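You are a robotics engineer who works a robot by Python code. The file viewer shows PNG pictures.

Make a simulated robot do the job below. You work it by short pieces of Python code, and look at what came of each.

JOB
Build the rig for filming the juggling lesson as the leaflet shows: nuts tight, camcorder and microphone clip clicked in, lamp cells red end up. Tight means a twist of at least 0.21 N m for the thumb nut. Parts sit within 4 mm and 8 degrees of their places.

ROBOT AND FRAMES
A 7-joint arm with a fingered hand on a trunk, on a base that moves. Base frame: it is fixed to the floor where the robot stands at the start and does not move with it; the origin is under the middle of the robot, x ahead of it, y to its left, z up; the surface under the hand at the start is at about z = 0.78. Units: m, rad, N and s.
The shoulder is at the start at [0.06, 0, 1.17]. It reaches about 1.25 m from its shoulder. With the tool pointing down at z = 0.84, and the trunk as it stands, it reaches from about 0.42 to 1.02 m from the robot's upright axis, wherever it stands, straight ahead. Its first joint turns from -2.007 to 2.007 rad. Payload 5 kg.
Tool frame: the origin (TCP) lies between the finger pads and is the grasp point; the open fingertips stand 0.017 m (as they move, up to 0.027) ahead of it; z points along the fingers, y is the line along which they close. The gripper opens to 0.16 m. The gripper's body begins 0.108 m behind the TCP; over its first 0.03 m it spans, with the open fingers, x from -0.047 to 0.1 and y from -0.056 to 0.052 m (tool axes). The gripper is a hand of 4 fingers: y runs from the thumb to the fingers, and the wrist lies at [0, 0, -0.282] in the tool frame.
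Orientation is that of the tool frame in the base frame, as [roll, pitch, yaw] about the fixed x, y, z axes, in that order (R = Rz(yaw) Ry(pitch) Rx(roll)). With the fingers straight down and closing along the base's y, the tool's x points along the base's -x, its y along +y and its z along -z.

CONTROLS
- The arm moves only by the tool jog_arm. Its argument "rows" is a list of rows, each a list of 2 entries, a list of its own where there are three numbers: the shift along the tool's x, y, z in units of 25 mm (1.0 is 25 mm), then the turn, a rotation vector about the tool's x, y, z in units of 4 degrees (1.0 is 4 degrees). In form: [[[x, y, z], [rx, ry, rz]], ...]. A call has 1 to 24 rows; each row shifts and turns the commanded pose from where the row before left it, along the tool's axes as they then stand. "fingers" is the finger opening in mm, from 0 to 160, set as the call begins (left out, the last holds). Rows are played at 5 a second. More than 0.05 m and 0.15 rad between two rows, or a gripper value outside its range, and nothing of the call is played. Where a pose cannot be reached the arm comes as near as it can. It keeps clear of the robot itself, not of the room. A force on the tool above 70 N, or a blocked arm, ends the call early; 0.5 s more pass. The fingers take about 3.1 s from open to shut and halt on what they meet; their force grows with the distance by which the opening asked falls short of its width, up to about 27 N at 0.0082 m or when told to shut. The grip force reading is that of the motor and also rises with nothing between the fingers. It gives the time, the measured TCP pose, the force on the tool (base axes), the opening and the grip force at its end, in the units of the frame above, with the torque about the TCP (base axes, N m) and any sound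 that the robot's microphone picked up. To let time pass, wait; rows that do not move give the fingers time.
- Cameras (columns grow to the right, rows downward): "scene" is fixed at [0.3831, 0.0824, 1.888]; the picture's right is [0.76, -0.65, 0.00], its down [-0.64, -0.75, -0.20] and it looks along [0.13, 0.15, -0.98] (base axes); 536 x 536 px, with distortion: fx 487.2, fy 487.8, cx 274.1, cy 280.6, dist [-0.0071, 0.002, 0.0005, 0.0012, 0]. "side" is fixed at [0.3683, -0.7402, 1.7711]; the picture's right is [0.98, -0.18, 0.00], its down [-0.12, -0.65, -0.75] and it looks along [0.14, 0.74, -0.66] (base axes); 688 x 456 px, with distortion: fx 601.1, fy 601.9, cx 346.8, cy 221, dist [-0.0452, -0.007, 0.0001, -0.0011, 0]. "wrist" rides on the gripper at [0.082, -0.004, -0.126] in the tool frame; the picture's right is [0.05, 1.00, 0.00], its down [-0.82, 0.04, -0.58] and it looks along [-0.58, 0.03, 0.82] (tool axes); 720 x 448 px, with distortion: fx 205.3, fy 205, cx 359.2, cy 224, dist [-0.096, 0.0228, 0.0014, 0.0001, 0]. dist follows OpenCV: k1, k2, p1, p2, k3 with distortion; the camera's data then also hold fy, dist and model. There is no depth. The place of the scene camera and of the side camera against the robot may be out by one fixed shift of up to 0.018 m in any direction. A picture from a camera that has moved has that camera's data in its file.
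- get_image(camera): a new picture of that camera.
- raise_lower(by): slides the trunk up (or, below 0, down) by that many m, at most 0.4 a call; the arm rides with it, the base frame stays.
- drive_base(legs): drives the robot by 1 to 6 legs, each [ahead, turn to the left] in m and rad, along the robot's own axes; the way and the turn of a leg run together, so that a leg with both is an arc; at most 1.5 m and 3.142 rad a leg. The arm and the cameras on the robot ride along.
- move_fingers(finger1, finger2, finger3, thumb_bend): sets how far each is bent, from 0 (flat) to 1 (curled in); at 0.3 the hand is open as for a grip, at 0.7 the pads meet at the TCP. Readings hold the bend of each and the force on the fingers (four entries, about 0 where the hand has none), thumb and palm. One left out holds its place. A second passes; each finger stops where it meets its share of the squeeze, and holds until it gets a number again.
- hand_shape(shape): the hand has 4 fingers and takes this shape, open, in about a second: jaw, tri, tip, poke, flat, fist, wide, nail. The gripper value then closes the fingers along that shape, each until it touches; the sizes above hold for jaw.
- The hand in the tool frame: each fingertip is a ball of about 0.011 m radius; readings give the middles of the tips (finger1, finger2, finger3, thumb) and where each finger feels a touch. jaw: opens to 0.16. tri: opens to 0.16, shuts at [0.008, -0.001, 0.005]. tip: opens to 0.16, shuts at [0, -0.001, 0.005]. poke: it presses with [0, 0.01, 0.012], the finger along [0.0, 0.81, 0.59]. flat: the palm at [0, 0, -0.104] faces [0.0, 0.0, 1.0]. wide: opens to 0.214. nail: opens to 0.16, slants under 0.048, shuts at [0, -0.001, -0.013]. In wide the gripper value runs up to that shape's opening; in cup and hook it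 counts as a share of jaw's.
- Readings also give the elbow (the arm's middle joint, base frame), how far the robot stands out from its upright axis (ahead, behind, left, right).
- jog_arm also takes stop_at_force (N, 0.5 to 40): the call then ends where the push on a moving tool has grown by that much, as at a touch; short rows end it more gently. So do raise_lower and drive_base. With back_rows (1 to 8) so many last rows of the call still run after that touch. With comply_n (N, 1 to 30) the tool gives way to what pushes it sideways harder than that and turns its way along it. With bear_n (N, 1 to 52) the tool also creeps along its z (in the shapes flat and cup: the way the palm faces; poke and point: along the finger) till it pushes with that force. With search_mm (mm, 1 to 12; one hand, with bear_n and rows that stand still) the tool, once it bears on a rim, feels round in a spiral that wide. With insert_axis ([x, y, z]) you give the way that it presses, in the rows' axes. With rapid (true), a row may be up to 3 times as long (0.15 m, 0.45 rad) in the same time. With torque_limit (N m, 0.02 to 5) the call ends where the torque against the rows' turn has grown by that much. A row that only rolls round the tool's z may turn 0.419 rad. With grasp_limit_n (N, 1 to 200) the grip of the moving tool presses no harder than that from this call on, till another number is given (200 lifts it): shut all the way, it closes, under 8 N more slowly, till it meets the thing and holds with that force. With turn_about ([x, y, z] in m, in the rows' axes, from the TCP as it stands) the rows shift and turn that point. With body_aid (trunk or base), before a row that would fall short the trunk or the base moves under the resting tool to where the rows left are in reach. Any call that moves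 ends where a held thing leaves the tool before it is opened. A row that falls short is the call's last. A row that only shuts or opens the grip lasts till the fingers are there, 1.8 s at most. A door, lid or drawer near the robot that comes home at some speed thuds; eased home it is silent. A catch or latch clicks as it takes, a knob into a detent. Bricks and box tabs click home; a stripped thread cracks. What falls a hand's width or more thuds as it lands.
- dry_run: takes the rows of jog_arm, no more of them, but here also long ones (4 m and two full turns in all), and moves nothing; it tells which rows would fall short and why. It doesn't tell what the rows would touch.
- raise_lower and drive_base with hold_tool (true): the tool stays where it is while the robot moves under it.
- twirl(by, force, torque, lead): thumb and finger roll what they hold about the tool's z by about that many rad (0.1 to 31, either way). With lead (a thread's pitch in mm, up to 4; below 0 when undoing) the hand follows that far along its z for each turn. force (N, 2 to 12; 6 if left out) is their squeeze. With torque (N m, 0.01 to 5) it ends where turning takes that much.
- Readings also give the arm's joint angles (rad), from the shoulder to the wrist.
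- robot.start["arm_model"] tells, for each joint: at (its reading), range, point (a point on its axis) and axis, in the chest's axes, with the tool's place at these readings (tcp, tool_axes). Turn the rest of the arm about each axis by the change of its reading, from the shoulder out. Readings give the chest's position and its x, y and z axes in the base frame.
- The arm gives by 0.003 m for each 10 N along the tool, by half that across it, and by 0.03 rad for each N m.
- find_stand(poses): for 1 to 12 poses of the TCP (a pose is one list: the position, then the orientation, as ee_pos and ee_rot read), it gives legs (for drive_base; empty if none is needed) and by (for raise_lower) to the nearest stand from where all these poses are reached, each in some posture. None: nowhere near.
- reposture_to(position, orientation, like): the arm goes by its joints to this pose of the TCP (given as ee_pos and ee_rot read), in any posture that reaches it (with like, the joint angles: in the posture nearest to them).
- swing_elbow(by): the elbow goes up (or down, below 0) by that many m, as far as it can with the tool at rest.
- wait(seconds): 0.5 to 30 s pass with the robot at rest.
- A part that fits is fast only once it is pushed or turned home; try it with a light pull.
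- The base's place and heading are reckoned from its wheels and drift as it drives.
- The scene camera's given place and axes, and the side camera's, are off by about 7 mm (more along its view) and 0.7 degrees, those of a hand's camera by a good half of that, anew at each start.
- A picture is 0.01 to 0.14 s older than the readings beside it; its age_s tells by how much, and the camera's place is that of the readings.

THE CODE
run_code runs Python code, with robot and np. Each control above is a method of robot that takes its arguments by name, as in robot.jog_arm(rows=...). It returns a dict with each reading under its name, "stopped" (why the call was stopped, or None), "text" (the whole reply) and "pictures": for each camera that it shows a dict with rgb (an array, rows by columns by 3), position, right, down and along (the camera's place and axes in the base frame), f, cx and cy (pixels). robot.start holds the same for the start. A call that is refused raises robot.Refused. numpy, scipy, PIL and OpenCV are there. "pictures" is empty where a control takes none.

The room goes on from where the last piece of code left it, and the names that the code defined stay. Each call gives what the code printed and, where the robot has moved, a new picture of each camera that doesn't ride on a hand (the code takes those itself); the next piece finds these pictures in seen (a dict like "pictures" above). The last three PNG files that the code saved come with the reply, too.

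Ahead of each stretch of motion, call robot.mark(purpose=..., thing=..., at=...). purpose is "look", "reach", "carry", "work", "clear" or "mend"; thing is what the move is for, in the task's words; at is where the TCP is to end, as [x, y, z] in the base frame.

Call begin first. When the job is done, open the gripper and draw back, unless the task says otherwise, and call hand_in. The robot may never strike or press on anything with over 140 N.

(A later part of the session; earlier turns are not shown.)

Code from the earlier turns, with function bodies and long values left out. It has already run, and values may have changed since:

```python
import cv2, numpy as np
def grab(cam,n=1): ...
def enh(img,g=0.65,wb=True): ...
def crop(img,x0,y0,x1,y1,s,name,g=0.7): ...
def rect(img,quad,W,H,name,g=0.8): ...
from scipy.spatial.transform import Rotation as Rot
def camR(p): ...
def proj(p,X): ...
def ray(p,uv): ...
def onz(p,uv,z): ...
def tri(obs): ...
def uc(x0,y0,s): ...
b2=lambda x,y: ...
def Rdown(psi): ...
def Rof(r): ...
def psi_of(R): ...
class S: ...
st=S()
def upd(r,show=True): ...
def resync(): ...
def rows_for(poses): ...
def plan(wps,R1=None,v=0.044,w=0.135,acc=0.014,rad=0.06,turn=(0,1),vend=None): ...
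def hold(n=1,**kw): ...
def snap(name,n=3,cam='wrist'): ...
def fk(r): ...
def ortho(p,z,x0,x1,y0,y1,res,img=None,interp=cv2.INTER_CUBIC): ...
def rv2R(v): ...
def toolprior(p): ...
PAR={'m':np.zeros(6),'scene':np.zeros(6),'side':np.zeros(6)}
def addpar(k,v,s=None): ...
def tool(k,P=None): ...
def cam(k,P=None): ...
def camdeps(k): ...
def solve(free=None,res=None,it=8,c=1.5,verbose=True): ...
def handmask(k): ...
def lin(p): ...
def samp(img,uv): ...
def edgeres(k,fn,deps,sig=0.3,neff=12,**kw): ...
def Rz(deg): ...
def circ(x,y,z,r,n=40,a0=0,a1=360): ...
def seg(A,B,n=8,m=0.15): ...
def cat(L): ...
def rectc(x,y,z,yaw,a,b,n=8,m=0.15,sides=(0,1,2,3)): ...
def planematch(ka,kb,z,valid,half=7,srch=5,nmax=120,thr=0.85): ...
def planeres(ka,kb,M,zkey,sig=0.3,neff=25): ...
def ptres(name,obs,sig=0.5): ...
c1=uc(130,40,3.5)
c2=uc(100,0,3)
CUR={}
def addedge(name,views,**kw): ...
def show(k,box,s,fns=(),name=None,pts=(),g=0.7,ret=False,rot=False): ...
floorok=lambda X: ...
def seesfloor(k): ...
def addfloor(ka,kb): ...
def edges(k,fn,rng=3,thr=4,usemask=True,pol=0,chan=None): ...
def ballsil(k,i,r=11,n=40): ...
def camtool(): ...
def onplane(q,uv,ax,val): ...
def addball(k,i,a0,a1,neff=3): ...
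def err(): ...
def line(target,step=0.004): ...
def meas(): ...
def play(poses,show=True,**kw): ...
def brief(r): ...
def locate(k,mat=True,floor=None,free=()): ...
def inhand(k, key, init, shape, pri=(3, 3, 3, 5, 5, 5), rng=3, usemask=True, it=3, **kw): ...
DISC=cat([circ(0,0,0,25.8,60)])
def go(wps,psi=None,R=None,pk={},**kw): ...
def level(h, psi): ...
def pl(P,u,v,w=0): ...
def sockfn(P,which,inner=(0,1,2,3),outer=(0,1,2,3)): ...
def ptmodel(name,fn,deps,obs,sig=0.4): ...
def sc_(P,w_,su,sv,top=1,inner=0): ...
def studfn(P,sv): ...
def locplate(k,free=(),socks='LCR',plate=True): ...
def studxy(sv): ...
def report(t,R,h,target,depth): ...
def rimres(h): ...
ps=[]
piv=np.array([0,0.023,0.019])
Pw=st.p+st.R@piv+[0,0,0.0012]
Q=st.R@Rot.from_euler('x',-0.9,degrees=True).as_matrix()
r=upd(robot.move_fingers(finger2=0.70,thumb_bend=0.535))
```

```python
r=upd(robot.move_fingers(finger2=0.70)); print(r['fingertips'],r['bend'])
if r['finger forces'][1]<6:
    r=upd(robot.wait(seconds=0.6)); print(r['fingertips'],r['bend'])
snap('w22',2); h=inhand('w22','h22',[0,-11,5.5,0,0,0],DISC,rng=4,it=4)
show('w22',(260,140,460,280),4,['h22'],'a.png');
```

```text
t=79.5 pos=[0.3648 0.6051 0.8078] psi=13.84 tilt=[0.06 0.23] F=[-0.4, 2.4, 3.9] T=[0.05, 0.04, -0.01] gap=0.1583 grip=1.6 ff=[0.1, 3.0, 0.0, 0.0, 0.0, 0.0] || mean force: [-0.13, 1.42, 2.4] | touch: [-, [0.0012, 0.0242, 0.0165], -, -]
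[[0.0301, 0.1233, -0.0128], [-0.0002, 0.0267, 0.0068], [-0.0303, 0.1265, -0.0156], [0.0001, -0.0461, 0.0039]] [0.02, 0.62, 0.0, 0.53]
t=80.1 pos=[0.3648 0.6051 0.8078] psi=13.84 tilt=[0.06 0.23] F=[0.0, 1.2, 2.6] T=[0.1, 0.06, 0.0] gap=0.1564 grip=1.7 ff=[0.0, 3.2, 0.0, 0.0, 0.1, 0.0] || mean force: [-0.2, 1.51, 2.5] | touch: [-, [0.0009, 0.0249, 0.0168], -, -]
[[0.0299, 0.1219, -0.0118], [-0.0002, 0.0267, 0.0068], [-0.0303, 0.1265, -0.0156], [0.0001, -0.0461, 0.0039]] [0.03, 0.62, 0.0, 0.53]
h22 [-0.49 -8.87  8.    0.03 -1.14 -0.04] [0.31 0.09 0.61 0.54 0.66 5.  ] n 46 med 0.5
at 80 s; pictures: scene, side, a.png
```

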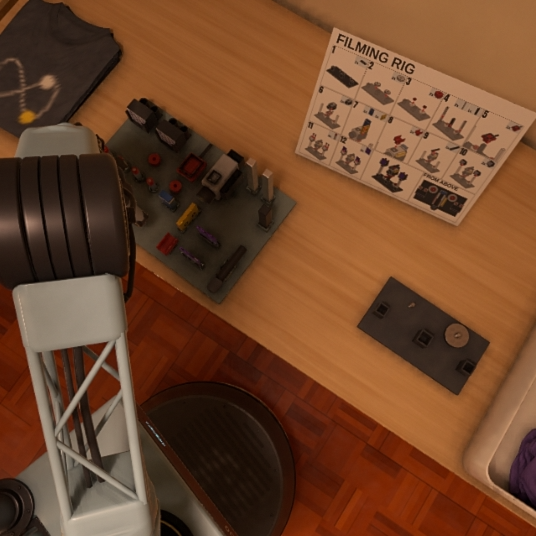

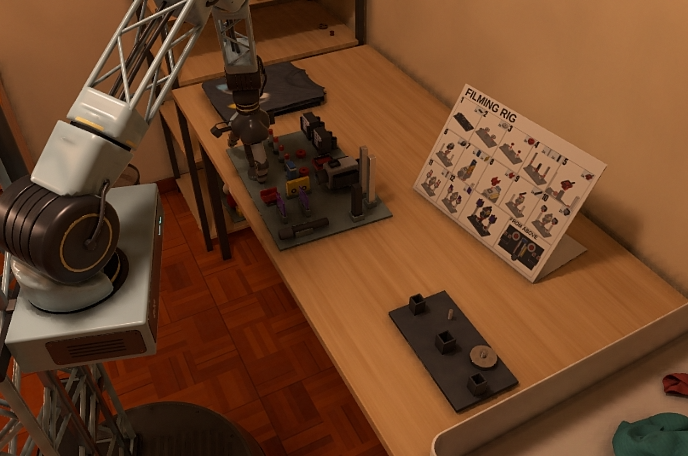

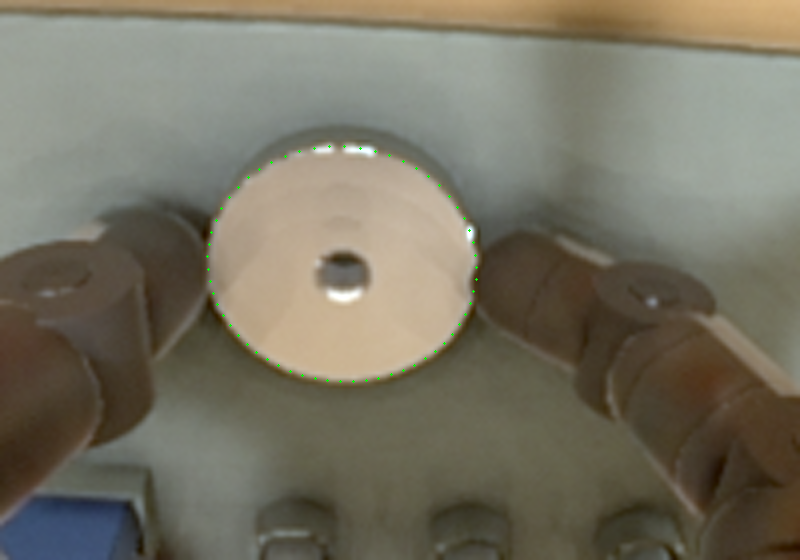

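```python
piv=np.array([0,-0.052,0.0185]); Pw=st.p+st.R@piv+[0,0,0.0002]
Q=st.R@Rot.from_euler('x',-1.4,degrees=True).as_matrix()
r=play([(Pw-Q@piv,Q)]*2); print(r['fingertips'])
r=upd(robot.move_fingers(finger2=0.70,thumb_bend=0.56)); print(r['fingertips'],r['bend'])
```

```text
t=81.0 pos=[0.3656 0.6031 0.808 ] psi=13.95 tilt=[-0.45  1.34] F=[0.0, 1.4, 0.5] T=[-0.02, 0.02, 0.01] gap=0.1565 grip=0.4 ff=[0.0, 0.9, 0.1, 0.1, 0.0, 0.1] || touch: [-, [0.0007, 0.016, 0.0084], -, -]
[[0.0299, 0.1219, -0.0118], [0.0004, 0.0251, 0.0066], [-0.0303, 0.1265, -0.0156], [0.0001, -0.0461, 0.0039]]
t=82.0 pos=[0.365  0.6027 0.8076] psi=13.95 tilt=[-0.48  1.45] F=[0.5, -2.1, 3.7] T=[0.03, 0.02, -0.01] gap=0.1497 grip=6.9 ff=[0.0, 7.5, 0.1, 0.1, 7.1, 0.0] || mean force: [0.21, -0.87, 2.11] | touch: [-, [0.0006, 0.0225, 0.0113], -, [0.0001, -0.0304, 0.0079]]
[[0.0299, 0.1219, -0.0118], [-0.0007, 0.0292, 0.0087], [-0.0303, 0.1265, -0.0156], [-0.0002, -0.0395, 0.0039]] [0.03, 0.6, 0.0, 0.57]
at 82 s; pictures: scene, side
```

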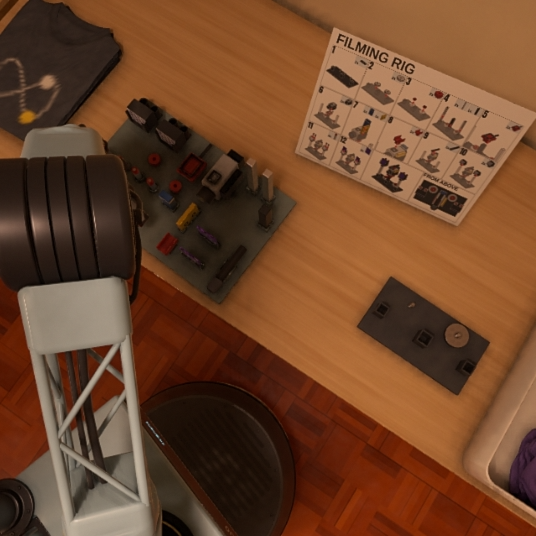

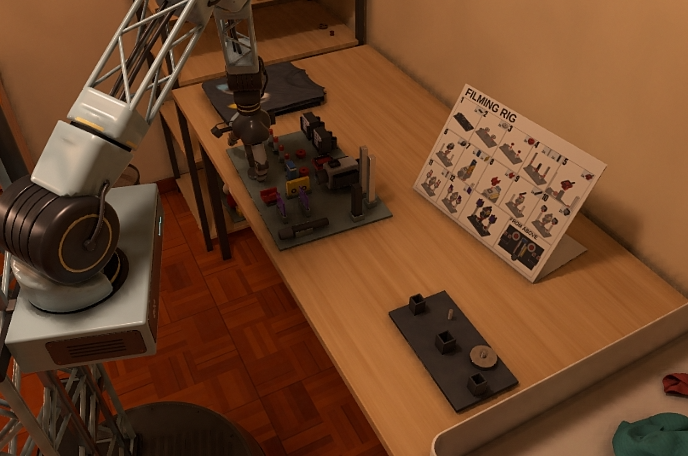

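```python
r=hold(1,grasp_limit_n=18,show=False)
r=upd(robot.move_fingers(thumb_bend=0.585)); print(r['fingertips'],r['bend'])
p0=st.p.copy()
r=play([(p0+[0,0,z],st.R) for z in(0.002,0.005,0.009,0.012,0.012)]); print(r['fingertips'],r['bend'])
snap('w23',3); h=inhand('w23','h23',[0,-2,9,3,0,0],DISC,rng=4,it=4)
show('w23',(260,140,460,280),4,['h23'],'a.png');
```

```text
t=83.6 pos=[0.3643 0.6024 0.8085] psi=13.90 tilt=[-0.44  1.28] F=[-0.1, -2.1, 4.6] T=[-0.02, -0.02, 0.0] gap=0.1505 grip=6.8 ff=[0.0, 6.7, 0.1, 0.0, 7.0, 0.0] || mean force: [-0.22, -1.13, 3.56] | touch: [-, [-0.0005, 0.0206, 0.0121], -, [-0.0007, -0.0309, 0.0091]]
[[0.0299, 0.1219, -0.0118], [-0.0004, 0.0279, 0.0091], [-0.0303, 0.1265, -0.0156], [-0.0003, -0.0414, 0.0051]] [0.03, 0.61, 0.0, 0.57]
t=85.1 pos=[0.3641 0.6027 0.8193] psi=13.90 tilt=[-0.44  1.28] F=[0.3, 0.2, 0.3] T=[0.0, 0.01, 0.01] gap=0.1436 grip=0.9 ff=[0.0, 0.1, 0.1, 0.0, 0.0, 0.1] || stopped in row 5: the held thing left the tool; the commanded pose is now the measured one
[[0.0299, 0.1219, -0.0118], [0.0002, 0.0207, 0.0086], [-0.0303, 0.1265, -0.0156], [-0.0007, -0.0333, 0.0053]] [0.03, 0.64, 0.0, 0.6]
h23 [ 1.71 -5.25 15.08  2.12 -1.58  9.98] [1.16 0.1  2.12 0.84 0.77 3.09] n 35 med 0.34
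at 85 s; pictures: scene, side, a.png
```

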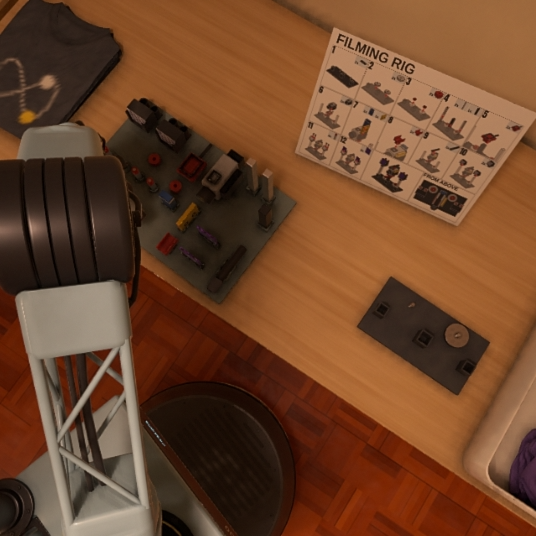

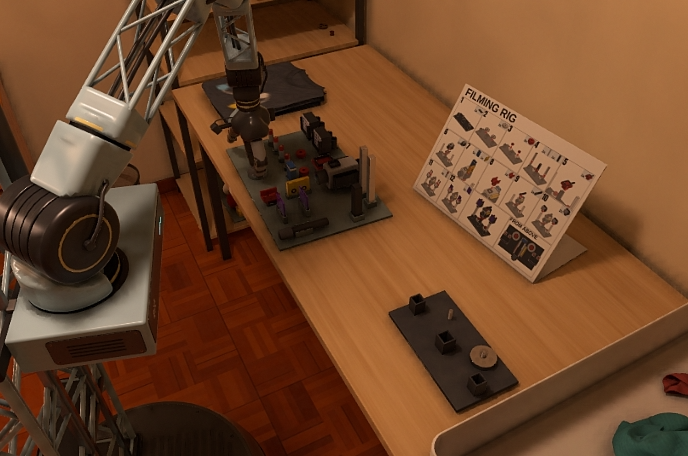

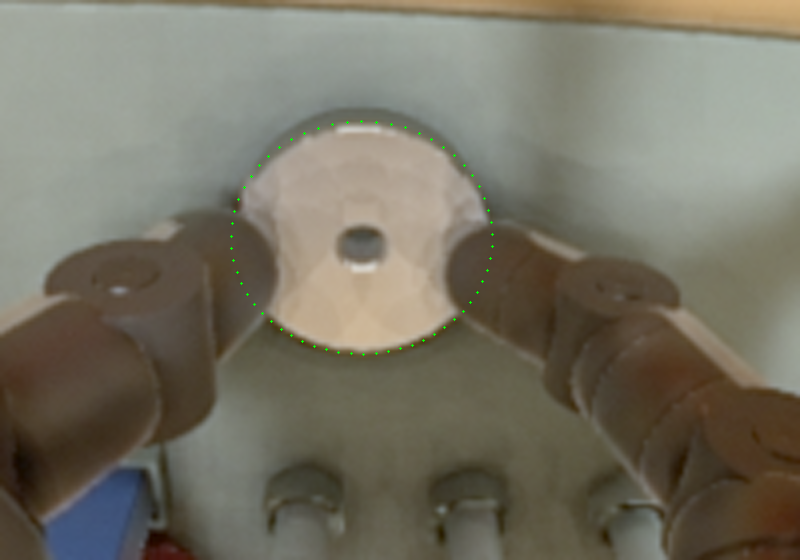

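```python
st.p=np.array(st.r['ee_pos']); st.R=Rof(st.r)
addpar('disc2d',onz(cam('w23'),uc(260,140,4)(361,245),0.7993)[:2]*1e3); CUR['disc2d']=(lambda P:circ(*P['disc2d'],*P['discs'],n=60),['disc2d','discs'])
t,R=locate('w23',free=['disc2d']); D=np.r_[PAR['disc2d'],PAR['discs'][0]]*1e-3; e=t-st.p; print(D,e,R.T@(D-t))
Rg=Rdown(14)@Rot.from_euler('x',-3.0,degrees=True).as_matrix()
tg=D-Rg@np.array([0,-0.0232,0.009])-e
go([st.p+[0,0,0.010],np.r_[tg[:2],st.p[2]+0.011]],R=Rg,pk=dict(acc=0.005,rad=0.005),grasp_limit_n=27)
r=upd(robot.move_fingers(finger1=0,finger2=0.66,thumb_bend=0.445)); print(r['fingertips'],r['bend'])
snap('w24',2); t,R=locate('w24',free=['disc2d']); print(t-st.p,R.T@(D-t),np.degrees(R[:2,2]))
```

```text
[0.3673 0.598  0.7994] [ 0.0011 -0.0002 -0.    ] [-0.001  -0.0053  0.0198]
t=86.4 pos=[0.3622 0.6209 0.8309] psi=13.91 tilt=[-0.43  2.7 ] F=[0.4, 0.4, 0.8] T=[0.01, -0.02, -0.01] gap=0.1448 grip=0.1 ff=[0.0, 0.1, 0.0, 0.0, 0.1, 0.1]
t=87.3 pos=[0.3622 0.6208 0.8309] psi=13.91 tilt=[-0.46  2.81] F=[0.1, 0.6, 0.3] T=[0.0, -0.02, 0.0] gap=0.1778 grip=0.1 ff=[0.0, 0.0, 0.0, 0.0, 0.1, 0.0] || mean force: [0.17, -0.2, -0.15]
[[0.0299, 0.1241, -0.0151], [-0.0001, 0.0192, 0.0067], [-0.0303, 0.1265, -0.0156], [0.0003, -0.0632, 0.0045]] [0.0, 0.66, 0.0, 0.45]
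[ 0.0006 -0.0012 -0.    ] [-0.0006 -0.0234  0.0298] [-0.5035  2.7716]
at 87 s; pictures: scene, side
```

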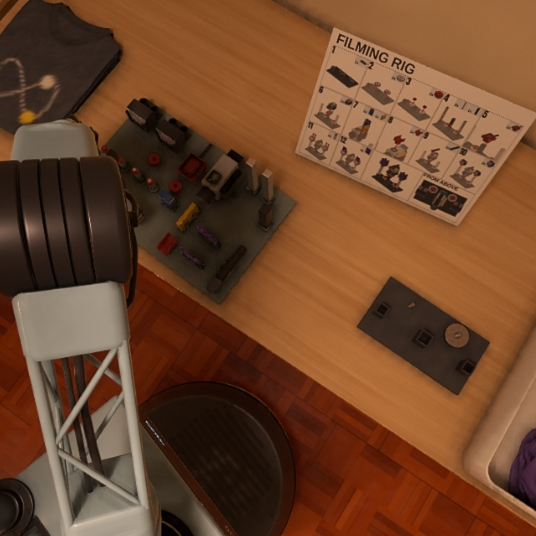

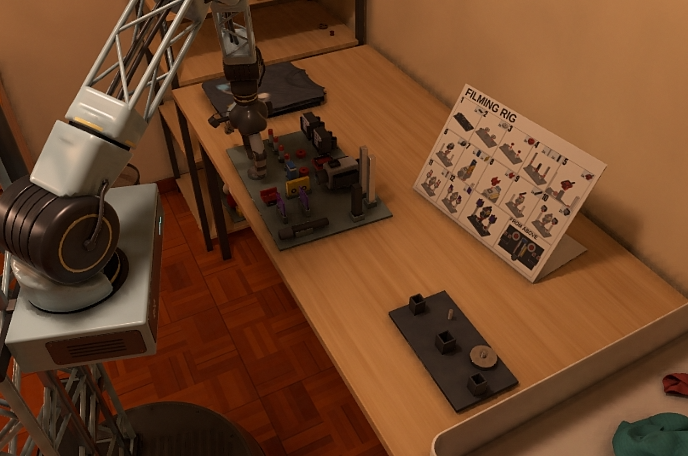

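```python
p0=st.p.copy()+st.R@np.array([-0.0004,0,0]); zt=st.R[:,2]
r=play([(p0+zt*z,st.R) for z in(0.005,0.010,0.015,0.018,0.020,0.022,0.0235,0.025,0.0265)],stop_at_force=3,grasp_limit_n=20); print(r['fingertips'])
r=play([(st.p+[0,0,-0.0008],st.R)]); print(r['fingertips'])
r=upd(robot.move_fingers(finger2=0.85,thumb_bend=0.6)); print(r['fingertips'],r['bend'])
```

```text
t=89.5 pos=[0.3614 0.6219 0.8066] psi=13.91 tilt=[-0.43  2.7 ] F=[-0.3, 0.7, 1.6] T=[-0.07, 0.03, 0.0] gap=0.1816 grip=0.1 ff=[0.0, 0.1, 0.0, 0.0, 0.7, 0.0] || touch: [-, -, -, [0.0034, -0.074, 0.0166]] | stopped in row 8: the force on the tool changed by as much as was asked; the commanded pose now lies on the row's line, as far along as the tool got
[[0.0304, 0.1267, -0.0174], [-0.0001, 0.0192, 0.0067], [-0.0303, 0.1265, -0.0156], [0.0004, -0.0664, 0.0046]]
t=90.1 pos=[0.3618 0.6219 0.8069] psi=13.91 tilt=[-0.46  2.58] F=[0.2, 0.6, 2.5] T=[-0.16, -0.02, 0.01] gap=0.1847 grip=0.6 ff=[0.0, 0.0, 0.0, 0.0, 2.1, 0.1] || touch: [-, -, -, [0.0027, -0.0772, 0.0177]]
[[0.0304, 0.1267, -0.0174], [-0.0001, 0.0192, 0.0067], [-0.0303, 0.1265, -0.0156], [0.0, -0.0689, 0.0047]]
t=91.3 pos=[0.3606 0.6221 0.8107] psi=13.91 tilt=[-0.39  2.77] F=[0.4, -1.5, 8.6] T=[0.08, 0.01, -0.02] gap=0.1673 grip=15.3 ff=[0.0, 17.3, 0.1, 0.1, 13.8, 0.0] || mean force: [0.38, -1.3, 4.31] | touch: [-, [0.0018, 0.0085, 0.0128], -, [0.0002, -0.0412, 0.0052]]
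[[0.0304, 0.1267, -0.0174], [0.0003, 0.0119, 0.0031], [-0.0303, 0.1265, -0.0156], [-0.0001, -0.0511, 0.004]] [0.0, 0.7, 0.0, 0.51]
at 91 s; pictures: scene, side
```

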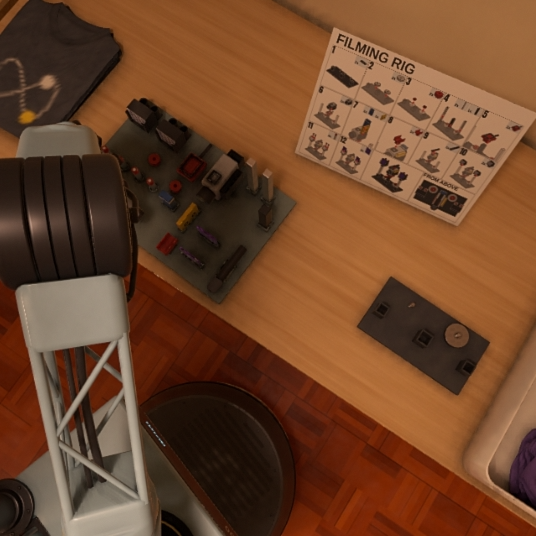

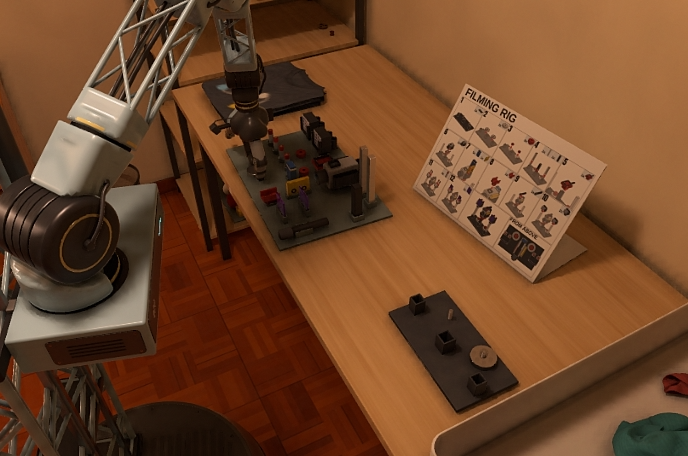

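```python
robot.mark(purpose='carry',thing='second weight disc',at=[0.718,0.03,0.815])
p0=st.p.copy()
r=play([(p0+[0,0,z],st.R) for z in(0.003,0.007,0.012,0.018,0.022)]); print(r['fingertips'],r['bend'])
snap('w25',3); h=inhand('w25','h25',[0,-16,9,8,0,0],DISC,rng=4,it=4)
show('w25',(260,140,460,280),4,['h25'],'a.png');
```

```text
t=92.8 pos=[0.3604 0.6219 0.8285] psi=13.85 tilt=[-0.43  2.7 ] F=[-0.2, -0.4, -2.6] T=[0.03, 0.0, 0.04] gap=0.1637 grip=10.5 ff=[0.0, 11.1, 0.0, 0.0, 10.0, 0.1] || touch: [-, [0.0021, 0.0119, 0.0174], -, [-0.0006, -0.0373, 0.006]]
[[0.0304, 0.1267, -0.0174], [-0.0001, 0.0141, 0.0046], [-0.0303, 0.1265, -0.0156], [0.0002, -0.0469, 0.0045]] [0.0, 0.69, 0.0, 0.52]
h25 [  0.4  -12.31   9.46  12.57   0.45   0.04] [0.32 0.09 0.65 0.57 0.82 4.97] n 38 med 0.33
at 93 s; pictures: scene, side, a.png
```

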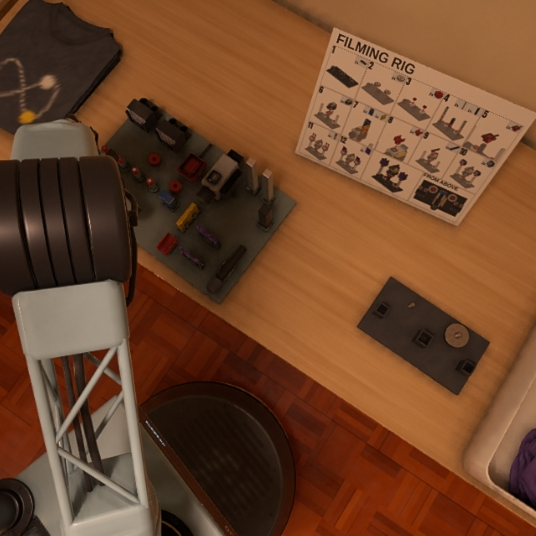

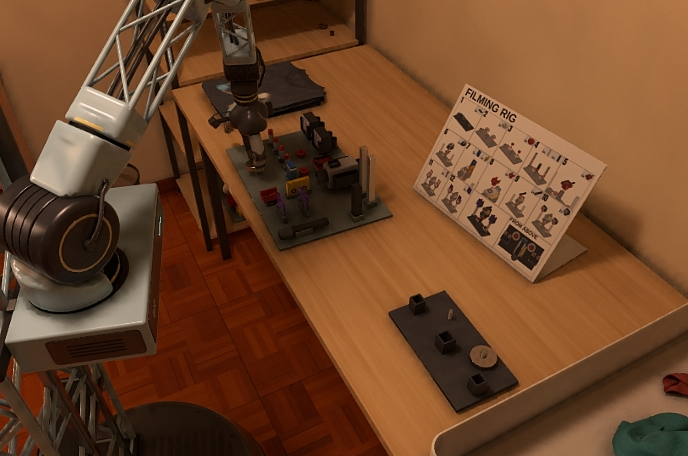

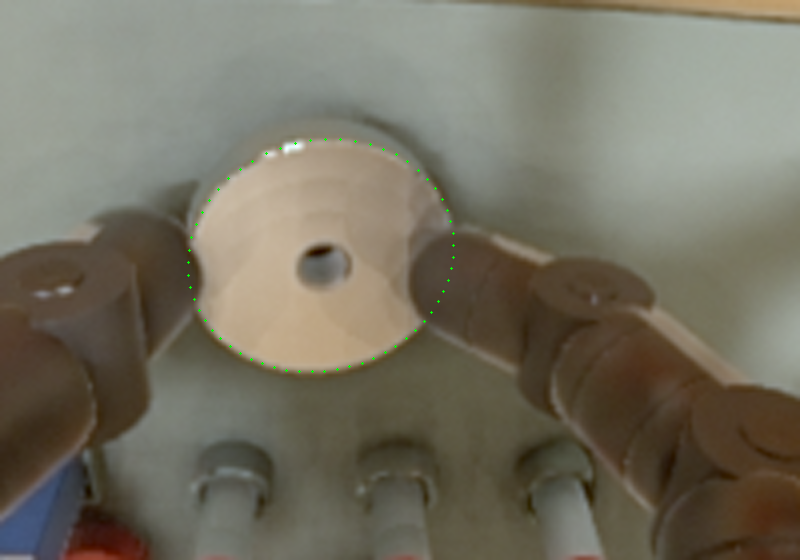

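```python
Rl=level(h,15); S_=studxy(1); tg=S_+[0,0,0.020]-Rl@h[:3]*1e-3; print(tg)
r=go([[st.p[0],st.p[1],0.893],[0.46,0.33,0.895],[tg[0],tg[1],0.89],tg],R=Rl,pk=dict(rad=0.045,acc=0.010,turn=(0,0.5))); print(r['fingertips'])
snap('w26',4); t,R=locplate('w26'); h=inhand('w26','h26',h,DISC); d=report(t,R,h,S_,0.012)
show('w26',(150,60,560,320),3.5,['plate','h26',lambda P:studfn(P,1),lambda P:studfn(P,-1),'sockC_','sockR_','sockL_'],'a.png');
```

```text
[0.7185 0.0248 0.8483]
t=97.7 pos=[0.7204 0.0242 0.849 ] psi=15.05 tilt=[-2.97 12.18] F=[0.7, -0.3, -2.0] T=[0.06, 0.0, 0.03] gap=0.1635 grip=9.6 ff=[0.1, 9.9, 0.0, 0.1, 10.0, 0.0] || touch: [-, [0.0009, 0.012, 0.017], -, [-0.0005, -0.0369, 0.0052]]
[[0.0304, 0.1267, -0.0174], [-0.0001, 0.0141, 0.0046], [-0.0303, 0.1265, -0.0156], [0.0002, -0.0469, 0.0045]]
h26 [ -0.3  -12.44  10.31  12.4    0.79   0.08] [0.38 0.1  0.75 0.57 0.86 4.97] n 37 med 0.32
tip-target mm [ 1.5 -0.7  7.7] tilt [ 0.6 -0.1] yaw 15.0 tcp-cmd [ 1.  -1.   0.6]
at 98 s; pictures: scene, side, a.png
```

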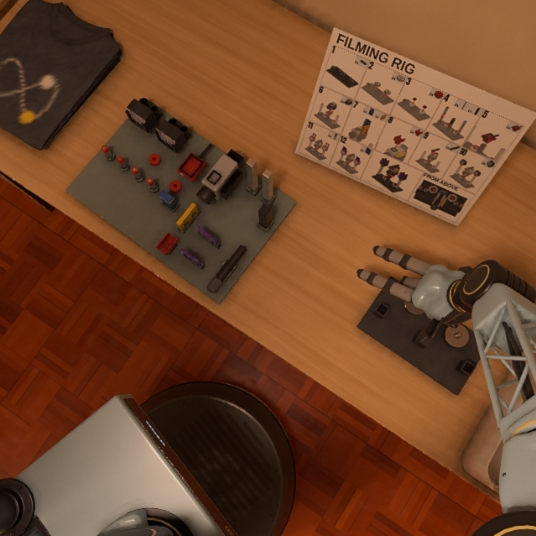

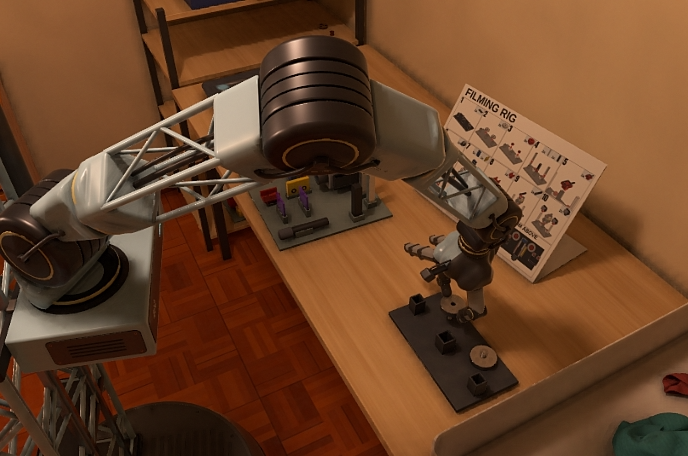

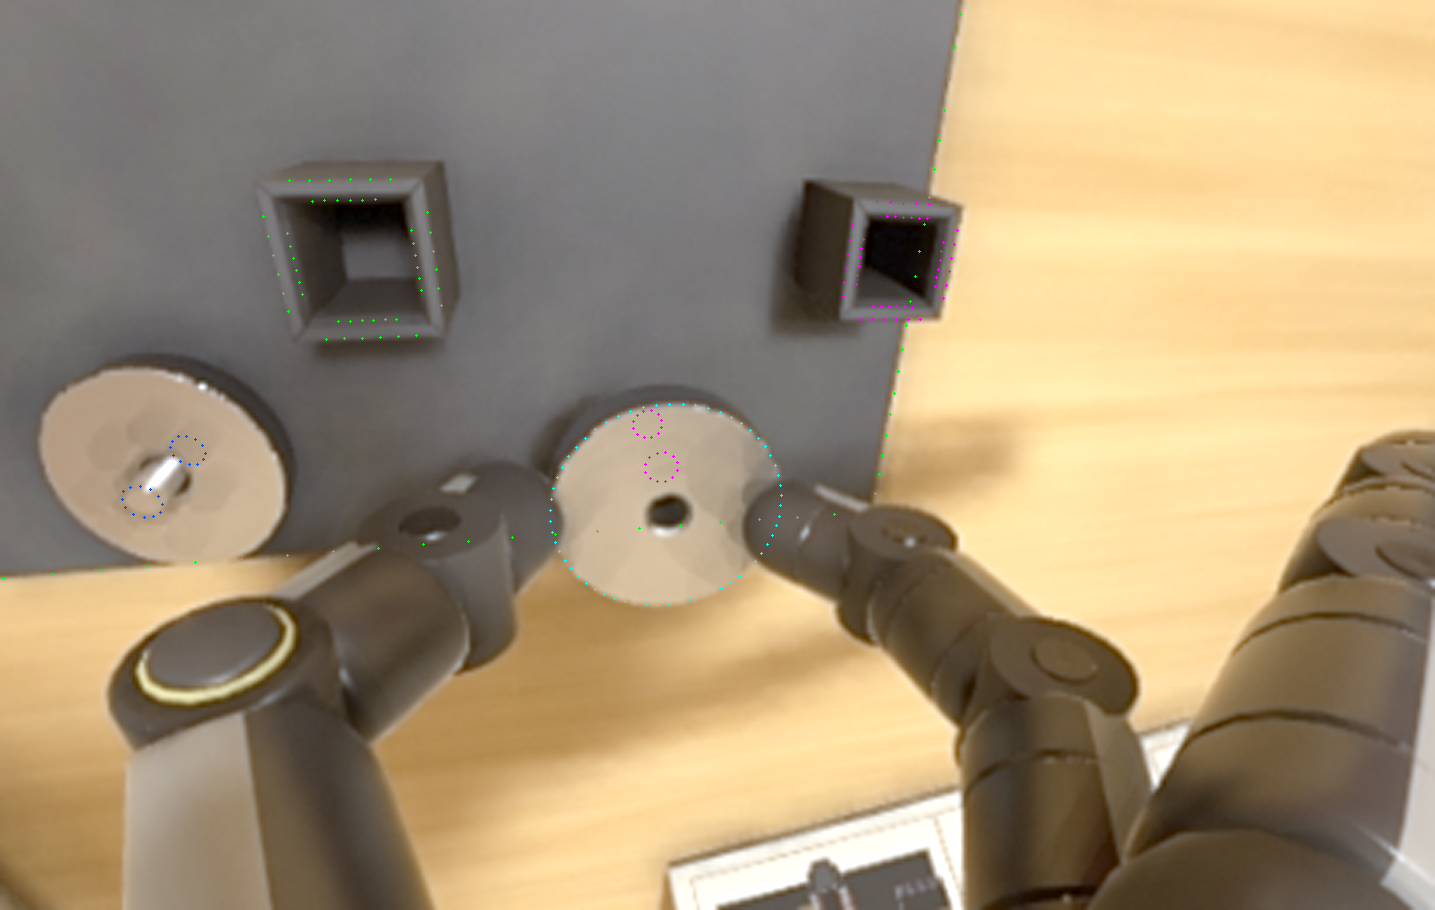

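```python
p0=st.p.copy()-np.r_[d[:2],0]
r=play([(p0+[0,0,-z],st.R) for z in(0.002,0.004,0.006,0.008,0.010,0.014,0.019,0.024,0.028,0.031,0.033,0.035,0.037)],stop_at_force=3.5); print(r['fingertips'],p0-st.p)
snap('w27',2); show('w27',(230,120,490,300),3,['plate',lambda P:studfn(P,1)],'a.png');
```

```text
t=100.3 pos=[0.7178 0.0258 0.8202] psi=15.05 tilt=[-2.96 12.13] F=[0.1, -1.7, -2.7] T=[-0.04, 0.02, -0.01] gap=0.163 grip=10.1 ff=[0.0, 9.8, 0.1, 0.0, 11.3, 0.1] || touch: [-, [0.0015, 0.0112, 0.0176], -, [0.0005, -0.0372, 0.006]] | stopped in row 11: the force on the tool changed by as much as was asked; the commanded pose now lies on the row's line, as far along as the tool got
[[0.0304, 0.1267, -0.0174], [-0.0001, 0.0141, 0.0046], [-0.0303, 0.1265, -0.0156], [0.0002, -0.0469, 0.0045]] [0.     0.     0.0281]
at 100 s; pictures: scene, side, a.png
```

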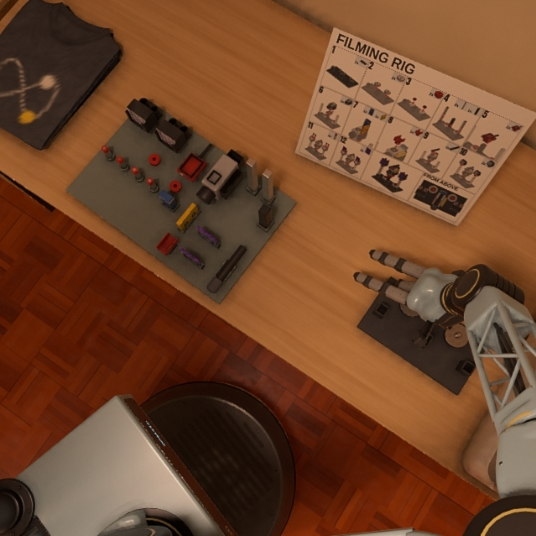

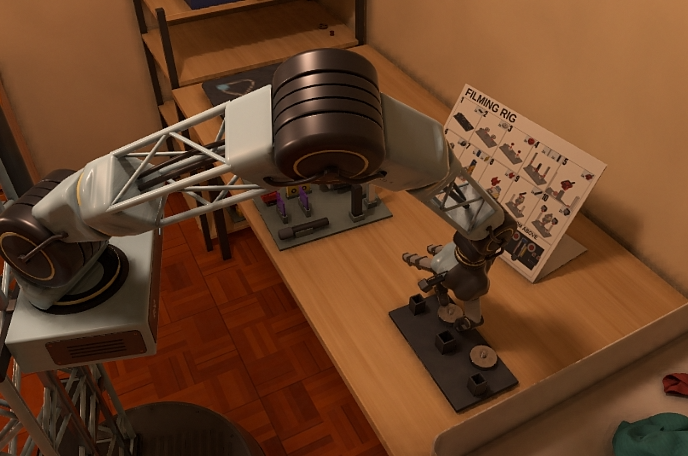

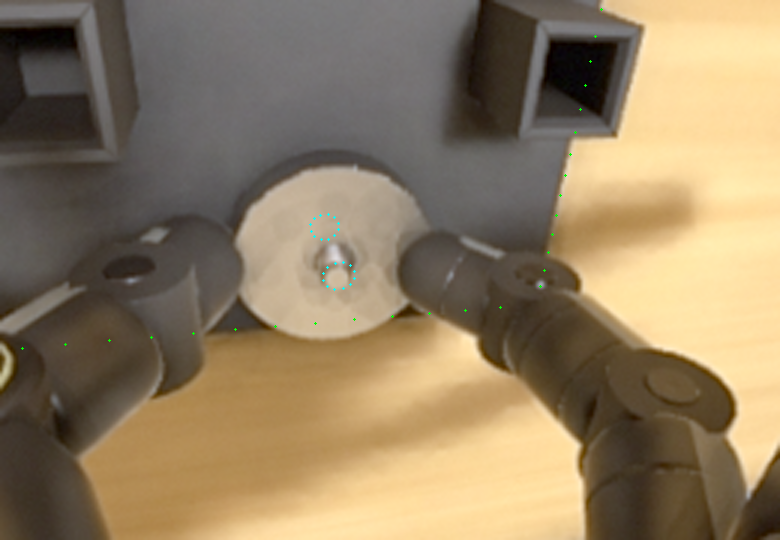

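```python
robot.mark(purpose='clear',thing='second weight disc',at=[0.718,0.026,0.89])
r=upd(robot.move_fingers(finger2=0.62,thumb_bend=0.485)); print(r['fingertips'],r['bend'])
def mt(P,u,v,w=0):
    p=P['mat']; return np.array([p[0],p[1],p[2]])+Rz(p[3])@np.array([u,v,w],float)
def tomat(X): p=PAR['mat']; return (np.array(X)*1e3-p[:3])@Rz(p[3])
def topl(X): p=PAR['plate']; return (np.array(X)*1e3-p[:3])@Rz(p[3])
def T(name,*obs,fr=tomat):
    X,r=tri([(cam(k),uv) for k,uv in obs]); print(name,fr(X).round(1),'res',np.abs(np.array(r)).max().round(1)); return X
a=uc(70,90,5); b=uc(220,100,7); c=uc(240,105,6); c17=uc(130,60,3.5)
for k in('nut1','nut2','cell1','cell4','shoe','pole1','pole2','col'): print(k,tomat(PAR['p_'+k]*1e-3).round(1))
T('cell2',('sc0',a(248,347)),('sd0',b(390,264)),('w0',c(1089,492)),('w1',c1(1040,560)))
T('cell3',('sc0',a(324,400)),('sd0',b(428,322)),('w0',c(966,513)),('w1',c1(939,596)),('w2',c2(880,726)),('w17',c17(933,809)))
T('lamp2 top FL',('sc0',a(428,196)),('w0',c(1030,765)),('w1',c1(1035,778)),('w2',c2(1028,895)),('sd0',b(655,203)))
T('lamp2 top FR',('sc0',a(533,275)),('w0',c(893,782)),('w1',c1(928,806)),('w2',c2(915,935)),('sd0',b(712,268)))
T('lamp2 top BR',('sc0',a(577,220)),('w1',c1(941,836)),('w2',c2(934,963)),('sd0',b(778,250)))
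T('lamp2 top BL',('sc0',a(472,150)),('w1',c1(1044,808)),('w2',c2(1037,925)),('sd0',b(718,187)))
T('lamp1 top FL',('sc0',a(280,90)),('w0',c(1246,725)),('sd0',b(577,100)))
T('lamp1 top FR',('sc0',a(380,160)),('w0',c(1108,748)),('sd0',b(628,165)))
T('batt top',('sc0',a(484,535)),('sd0',b(495,452)),('w0',c(699,548)),('w1',c1(723,655)),('w17',c17(568,800)))
T('cass top F',('sc0',a(537,668)),('sd0',b(466,580)),('w0',c(515,475)),('w1',c1(572,625)))
T('cass top B',('sc0',a(622,570)),('sd0',b(620,535)),('w0',c(558,622)),('w1',c1(638,726)))
T('head FL',('sc0',a(537,403)),('sd0',b(642,420)),('w0',c(808,652)),('w17',c17(702,845)))
T('head FR',('sc0',a(613,458)),('w0',c(692,665)),('w17',c17(567,843)))
T('head BL',('sc0',a(610,317)),('w0',c(822,756)),('w17',c17(705,943)))
T('handle end',('sc0',a(705,272)),('w0',c(782,832)),('w1',c1(860,830)))
T('clip FL',('sc0',a(434,788)),('sd0',b(283,640)),('w0',c(497,268)),('w17',c17(288,385)))
T('clip FR',('sc0',a(480,826)),('w0',c(424,292)),('w17',c17(163,393)))
T('clip BR',('sc0',a(541,750)),('w0',c(459,406)),('w17',c17(243,565)))
T('filtA topL',('sc0',a(640,682)),('sd0',b(562,603)),('w0',c(418,562)))
T('filtA topR',('sc0',a(718,752)),('w0',c(292,588)))
T('filtB topL',('sc0',a(555,790)),('sd0',b(400,650)),('w0',c(355,410)))
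T('filtB topR',('sc0',a(638,857)),('w0',c(226,441)))
T('mic back',('sc0',a(866,788)),('sd0',b(752,850)),('w0',c(234,617)))
T('mic head',('sc0',a(727,970)),('sd0',b(468,933)),('w0',c(125,378)))
T('cam top BR',('sc0',a(840,372)),('sd0',b(965,445)),('w0',c(572,903)))
T('cam top BL',('sc0',a(770,320)),('sd0',b(915,393)),('w0',c(661,893)))
T('cam top FL',('sc0',a(657,457)),('sd0',b(720,442)),('w0',c(617,718)))
T('cam top FR',('sc0',a(727,512)),('sd0',b(762,497)),('w0',c(520,738)));
```

```text
t=101.6 pos=[0.7181 0.0259 0.8201] psi=14.98 tilt=[-2.94 11.9 ] F=[1.4, -3.0, -0.5] T=[-0.03, -0.02, 0.01] gap=0.1631 grip=2.0 ff=[0.0, 0.0, 0.0, 0.0, 3.1, 0.1] || mean force: [-0.25, -0.06, 1.82] | touch: [-, -, -, [0.0001, -0.0371, 0.0086]]
[[0.0304, 0.1267, -0.0174], [0.0004, 0.0259, 0.0056], [-0.0303, 0.1265, -0.0156], [-0.0001, -0.0471, 0.0026]] [0.0, 0.63, 0.0, 0.52]
nut1 [ 32.7 101.9  16.8]
nut2 [ 9.4 19.4 17. ]
cell1 [-22.4 194.4  50.2]
cell4 [-22.3  60.   49.8]
shoe [ 64.2 -61.1  74.4]
pole1 [ 115.4 -129.   148.8]
pole2 [ 114.8 -172.2  150.1]
col [  61.1 -200.5  100.8]
cell2 [-22.4 149.4  50.5] res 0.3
cell3 [-22.  104.8  50.2] res 0.4
lamp2 top FL [ 81.1 119.7  70.9] res 1.7
lamp2 top FR [81.9 64.  68.9] res 3.5
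lamp2 top BR [110.8  63.2  68.7] res 1.8
lamp2 top BL [108.1 118.4  69.9] res 0.9
lamp1 top FL [ 80.5 206.4  69.6] res 0.5
lamp1 top FR [ 80.7 149.4  69.7] res 0.7
batt top [-30.2   5.   54.9] res 1.0
cass top F [-66.  -54.   47.5] res 1.6
cass top B [ -5.3 -55.1  49.8] res 0.3
head FL [40.1 37.1 25.3] res 2.9
head FR [ 39.4 -11.   24.1] res 1.4
head BL [93.9 35.3 29.5] res 0.9
handle end [137.9  12.2  25.6] res 0.2
clip FL [-134.2  -44.4   34.5] res 1.2
clip FR [-133.6  -72.1   34.1] res 1.5
clip BR [-90.2 -72.   33.9] res 2.2
filtA topL [-44.  -97.   59.7] res 0.4
filtA topR [ -47.7 -145.2   64.1] res 0.9
filtB topL [-105.2  -98.7   61.1] res 0.3
filtB topR [-106.1 -146.4   63.5] res 0.4
mic back [ -15.  -198.    14.7] res 0.4
mic head [-120.5 -198.1   15.2] res 0.6
cam top BR [122.3 -81.8  68.8] res 0.8
cam top BL [122.3 -41.9  68.8] res 0.8
cam top FL [ 40.1 -39.9  64.4] res 2.0
cam top FR [ 39.2 -80.6  66.4] res 1.4
at 102 s; pictures: scene, side
```

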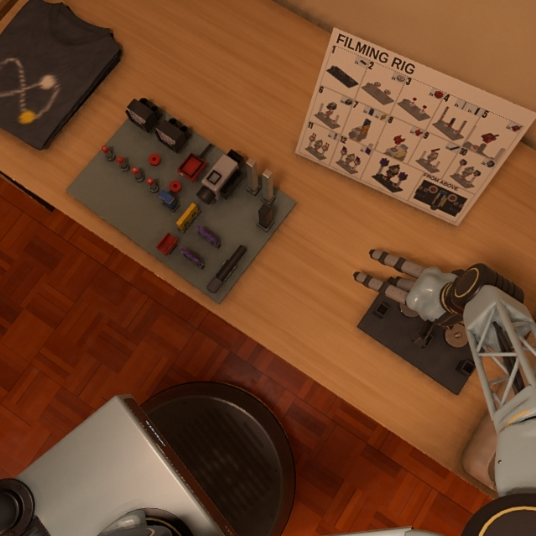

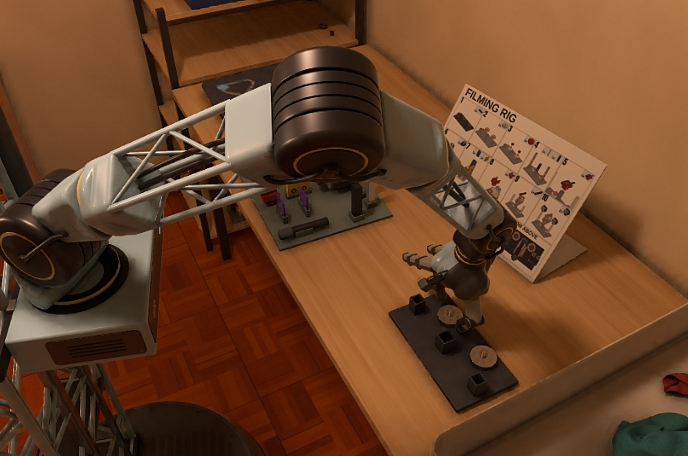

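```python
q=camtool()
def J(lbl,uv,x): print(lbl,(onplane(q,uv,0,x)[1:]*1e3).round(0),end='; ')
u=uc(270,150,6); J('f2 32.6 dist',u(980,392),.011); J('th -35 dist',u(108,355),.014)
u=uc(230,120,4); J('f2 42 dist',u(858,385),.011); J('th -43.8 dist',u(187,357),.014)
u=uc(170,60,3.5); J('f2 42 mid',u(1095,690),.012); J('th -43.8 mid',u(160,650),.016)
u=uc(180,60,4); J('f2 7.8 dist',u(888,610),.011); J('f2 7.8 mid',u(1085,755),.012); J('th -55.8 dist',u(338,592),.014); J('th -55.8 mid',u(120,745),.016)
J('f2 21 dist',c17(1003,535),.011); J('f2 21 mid',c17(1158,672),.012); J('th -65 dist',c17(432,522),.014); J('th -65 mid',c17(243,665),.016)
u=uc(270,130,5); J('f2 24 dist',u(765,418),.011); J('th -29.6 dist',u(125,392),.014)
```

```text
f2 32.6 dist [ 50. -15.]; th -35 dist [-43. -20.]; f2 42 dist [ 58. -16.]; th -43.8 dist [-50. -21.]; f2 42 mid [ 64. -55.]; th -43.8 mid [-67. -58.]; f2 7.8 dist [ 29. -13.]; f2 7.8 mid [ 49. -49.]; th -55.8 dist [-58. -20.]; th -55.8 mid [-69. -59.]; f2 21 dist [ 39. -13.]; f2 21 mid [ 53. -52.]; th -65 dist [-64. -21.]; th -65 mid [-73. -62.]; f2 24 dist [ 43. -14.]; th -29.6 dist [-39. -19.];
at 102 s; pictures: none, as the robot has not moved
```

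```python
def chain(pts,rs,n=5):
    out=[]
    for i in range(len(pts)-1):
        for t in np.linspace(0,1,n): out.append(np.r_[np.array(pts[i])*(1-t)+np.array(pts[i+1])*t,rs[i]*(1-t)+rs[i+1]*t])
    return out
def fing(x,yt):
    if yt>100: return chain([(x,yt,-15+(125-yt)*0.7),(x,104-(125-yt)*.5,-30),(x,76,-64),(x,45,-103)],[10.5,11,12.5,14])
    yd=np.interp(yt,[8,42,90],[28,59,85]); ym=np.interp(yt,[8,42,90],[49,64,71])
    return chain([(x,yt,6),(x,yd,-15),(x,ym,-54),(x,45,-103)],[10.5,11,12.5,14])+[np.array([x,yt,16,3])]
def thumb(yt):
    a=-yt; return chain([(0,yt,4),(0,-(21+0.66*a),-20),(0,-(58+0.2*a),-58),(0,-38,-103)],[12.3,13.5,16,18])+[np.array([0,yt-2,16,3])]
def hand(gap,idle=(125,),jaw=False):
    yf=gap/2+10.5; L=[('f2',s) for s in fing(0,yf)]+[('th',s) for s in thumb(-gap/2-12.3)]
    for yi in ((yf,) if jaw else idle): L+=[('f1',s) for s in fing(30,yi)]+[('f3',s) for s in fing(-30,yi)]
    L+=[('palm',np.array([x,y,-130,26.])) for x in(-24,0,24) for y in(-31,0,31)]+[('cam',np.array([82,-4,-128,20.]))]
    return [l[0] for l in L],np.array([l[1] for l in L],float)
BOX={}  # name:(frame,u0,u1,v0,v1,w0,w1,round)
def box(n,fr,*a,r=0): BOX[n]=(fr,np.array(a,float),r)
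for i,v in enumerate((194.4,149.5,104.8,60)): box(f'cell{i+1}','mat',-22.3,-22.3,v,v,0,44,r=7); box(f'ch{i+1}','mat',-22.3,-22.3,v,v,0,3,r=11)
box('nut1','mat',32.7,32.7,102,102,0,4,r=13.5); box('nut2','mat',9.4,9.4,19.4,19.4,0,4,r=13.5)
box('batt','mat',-39,-21,-11,21,0,55); box('batth','mat',-43,-17,-15,25,0,13)
box('lamp2','mat',73,131,62,120,0,70); box('lamp1','mat',73,131,149,207,0,70)
box('head','mat',39,95,-12,38,0,31); box('handle','mat',95,139,8,16,20,30)
box('cass','mat',-67,-4,-60,-48,0,49); box('cassh','mat',-71,0,-64,-44,0,13)
box('cam','mat',38,145,-98,-40,0,75); box('lens','mat',10,40,-78,-44,22,58)
box('clip','mat',-135,-89,-73,-43,0,35); box('filtA','mat',-48,-43,-148,-96,0,63); box('filtB','mat',-108,-103,-148,-96,0,63)
box('mic','mat',-135,-14,-211,-185,0,28); box('pole1','mat',107,123,-137,-121,0,150); box('pole2','mat',107,123,-180,-164,0,150); box('col','mat',51,71,-210,-190,0,101)
box('sockC','pl',-28,0.5,-14,14,0,34); box('sockL','pl',-26,-1.5,96,120,0,35); box('sockR','pl',-26,-1.5,-120,-96,0,35)
def clear(t,R,H,skip=(),n=3):
    nm,Sp=H; W=t+Sp[:,:3]@R.T*1e-3; Lc={'mat':tomat(W),'pl':topl(W)}; out=[]
    for k,(fr,b,r) in BOX.items():
        if k in skip: continue
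        X=Lc[fr]; d=np.linalg.norm(np.maximum(np.maximum(b[::2]-X,X-b[1::2]),0),axis=1)-Sp[:,3]-r; i=d.argmin(); out.append((round(d[i],1),k,nm[i]))
    return sorted(out)[:n]
def scan(pos,H,skip,psis,n=2):
    for ps in psis: print(ps,[(float(a),b,c) for a,b,c in clear(np.array(pos),Rdown(ps),H,skip,n)])
for nm_,uv,sk in(('nut1',(32.7,102),('nut1',)),('nut2',(9.4,19.4),('nut1','nut2'))):
    pos=mt(PAR,*uv,20)*1e-3
    for idle in((125,),(90,110,125)):
        res=[(clear(pos,Rdown(ps),hand(36,idle),sk)[0][0],ps) for ps in range(-180,180,2)]
        best=sorted(res)[::-1][:8]; print(nm_,idle,[(float(a),b) for a,b in best]); scan(pos,hand(36,idle),sk,[best[0][1]],4)
```

```text
nut1 (125,) [(3.6, 40), (2.4, 18), (2.2, 16), (1.6, 42), (0.6, -172), (0.3, 38), (0.1, -170), (-0.3, -144)]
40 [(3.6, 'lamp2', 'th'), (4.0, 'cell1', 'f1'), (13.9, 'cell2', 'f1'), (14.7, 'head', 'th')]
nut1 (90, 110, 125) [(1.2, 16), (0.4, 18), (-1.4, 14), (-2.8, 38), (-3.2, 20), (-3.4, 46), (-3.4, 36), (-3.7, 40)]
16 [(1.2, 'lamp1', 'f3'), (2.8, 'ch1', 'f1'), (4.0, 'cell1', 'f1'), (11.6, 'head', 'th')]
nut2 (125,) [(1.2, 2), (0.3, 4), (-1.0, 6), (-2.6, 0), (-2.9, 28), (-3.0, 8), (-3.1, 26), (-3.3, 24)]
2 [(1.2, 'lamp2', 'f3'), (1.7, 'lens', 'th'), (4.3, 'cass', 'th'), (5.5, 'lamp1', 'f3')]
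nut2 (90, 110, 125) [(0.5, 2), (-2.5, 4), (-2.6, 0), (-2.9, 28), (-3.1, 26), (-3.6, 24), (-5.0, 30), (-5.5, 6)]
2 [(0.5, 'cell3', 'f1'), (1.2, 'lamp2', 'f3'), (1.7, 'lens', 'th'), (3.4, 'ch3', 'f1')]
at 102 s; pictures: none, as the robot has not moved
```

```python
N1=mt(PAR,32.7,102,16.5)*1e-3
robot.mark(purpose='reach',thing='first thumb nut',at=[N1[0],N1[1],0.807])
r=go([[st.p[0],st.p[1],0.915],[0.47,0.30,0.925],[N1[0]-0.004,N1[1]-0.03,0.92],[N1[0],N1[1],0.90]],psi=16,pk=dict(rad=0.05,turn=(0.04,0.7)),grasp_limit_n=27)
r=upd(robot.hand_shape(shape='tip')); print(r['fingertips'])
snap('w28',4); snap('sc28',3,'scene')
r=play([(st.p+[0,0,-z],st.R) for z in np.linspace(0.0015,0.018,12)],fingers=38); print(r['fingertips'],r['bend'])
snap('w29',4)
show('w28',(170,40,560,340),3.5,[],'a.png');
```

```text
t=106.3 pos=[0.4962 0.6593 0.9007] psi=16.13 tilt=[-0.03 -0.1 ] F=[0.8, -0.9, 0.1] T=[-0.01, 0.0, 0.02] gap=0.1716 grip=0.0 ff=[0.0, 0.1, 0.0, 0.1, 0.0, 0.0]
t=107.2 pos=[0.4964 0.6592 0.9004] psi=16.13 tilt=[ 0.06 -0.01] F=[0.2, 0.0, -0.1] T=[0.01, -0.01, 0.02] gap=0.1595 grip=0.0 ff=[0.1, 0.0, 0.1, 0.0, 0.1, 0.1]
[[0.0302, 0.1261, -0.0166], [-0.0002, 0.0888, 0.0067], [-0.0303, 0.1249, -0.0149], [0.0003, -0.0907, 0.005]]
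t=110.1 pos=[0.4953 0.6593 0.883 ] psi=16.13 tilt=[ 0.08 -0.07] F=[-0.8, 0.7, 0.0] T=[0.04, 0.02, 0.01] gap=0.0394 grip=0.0 ff=[0.0, 0.0, 0.0, 0.0, 0.0, 0.0]
[[0.0298, 0.123, -0.0128], [-0.0001, 0.029, 0.0057], [-0.0303, 0.121, -0.0107], [-0.0004, -0.0326, 0.0038]] [0.03, 0.61, 0.04, 0.6]
at 110 s; pictures: scene, side, a.png
```

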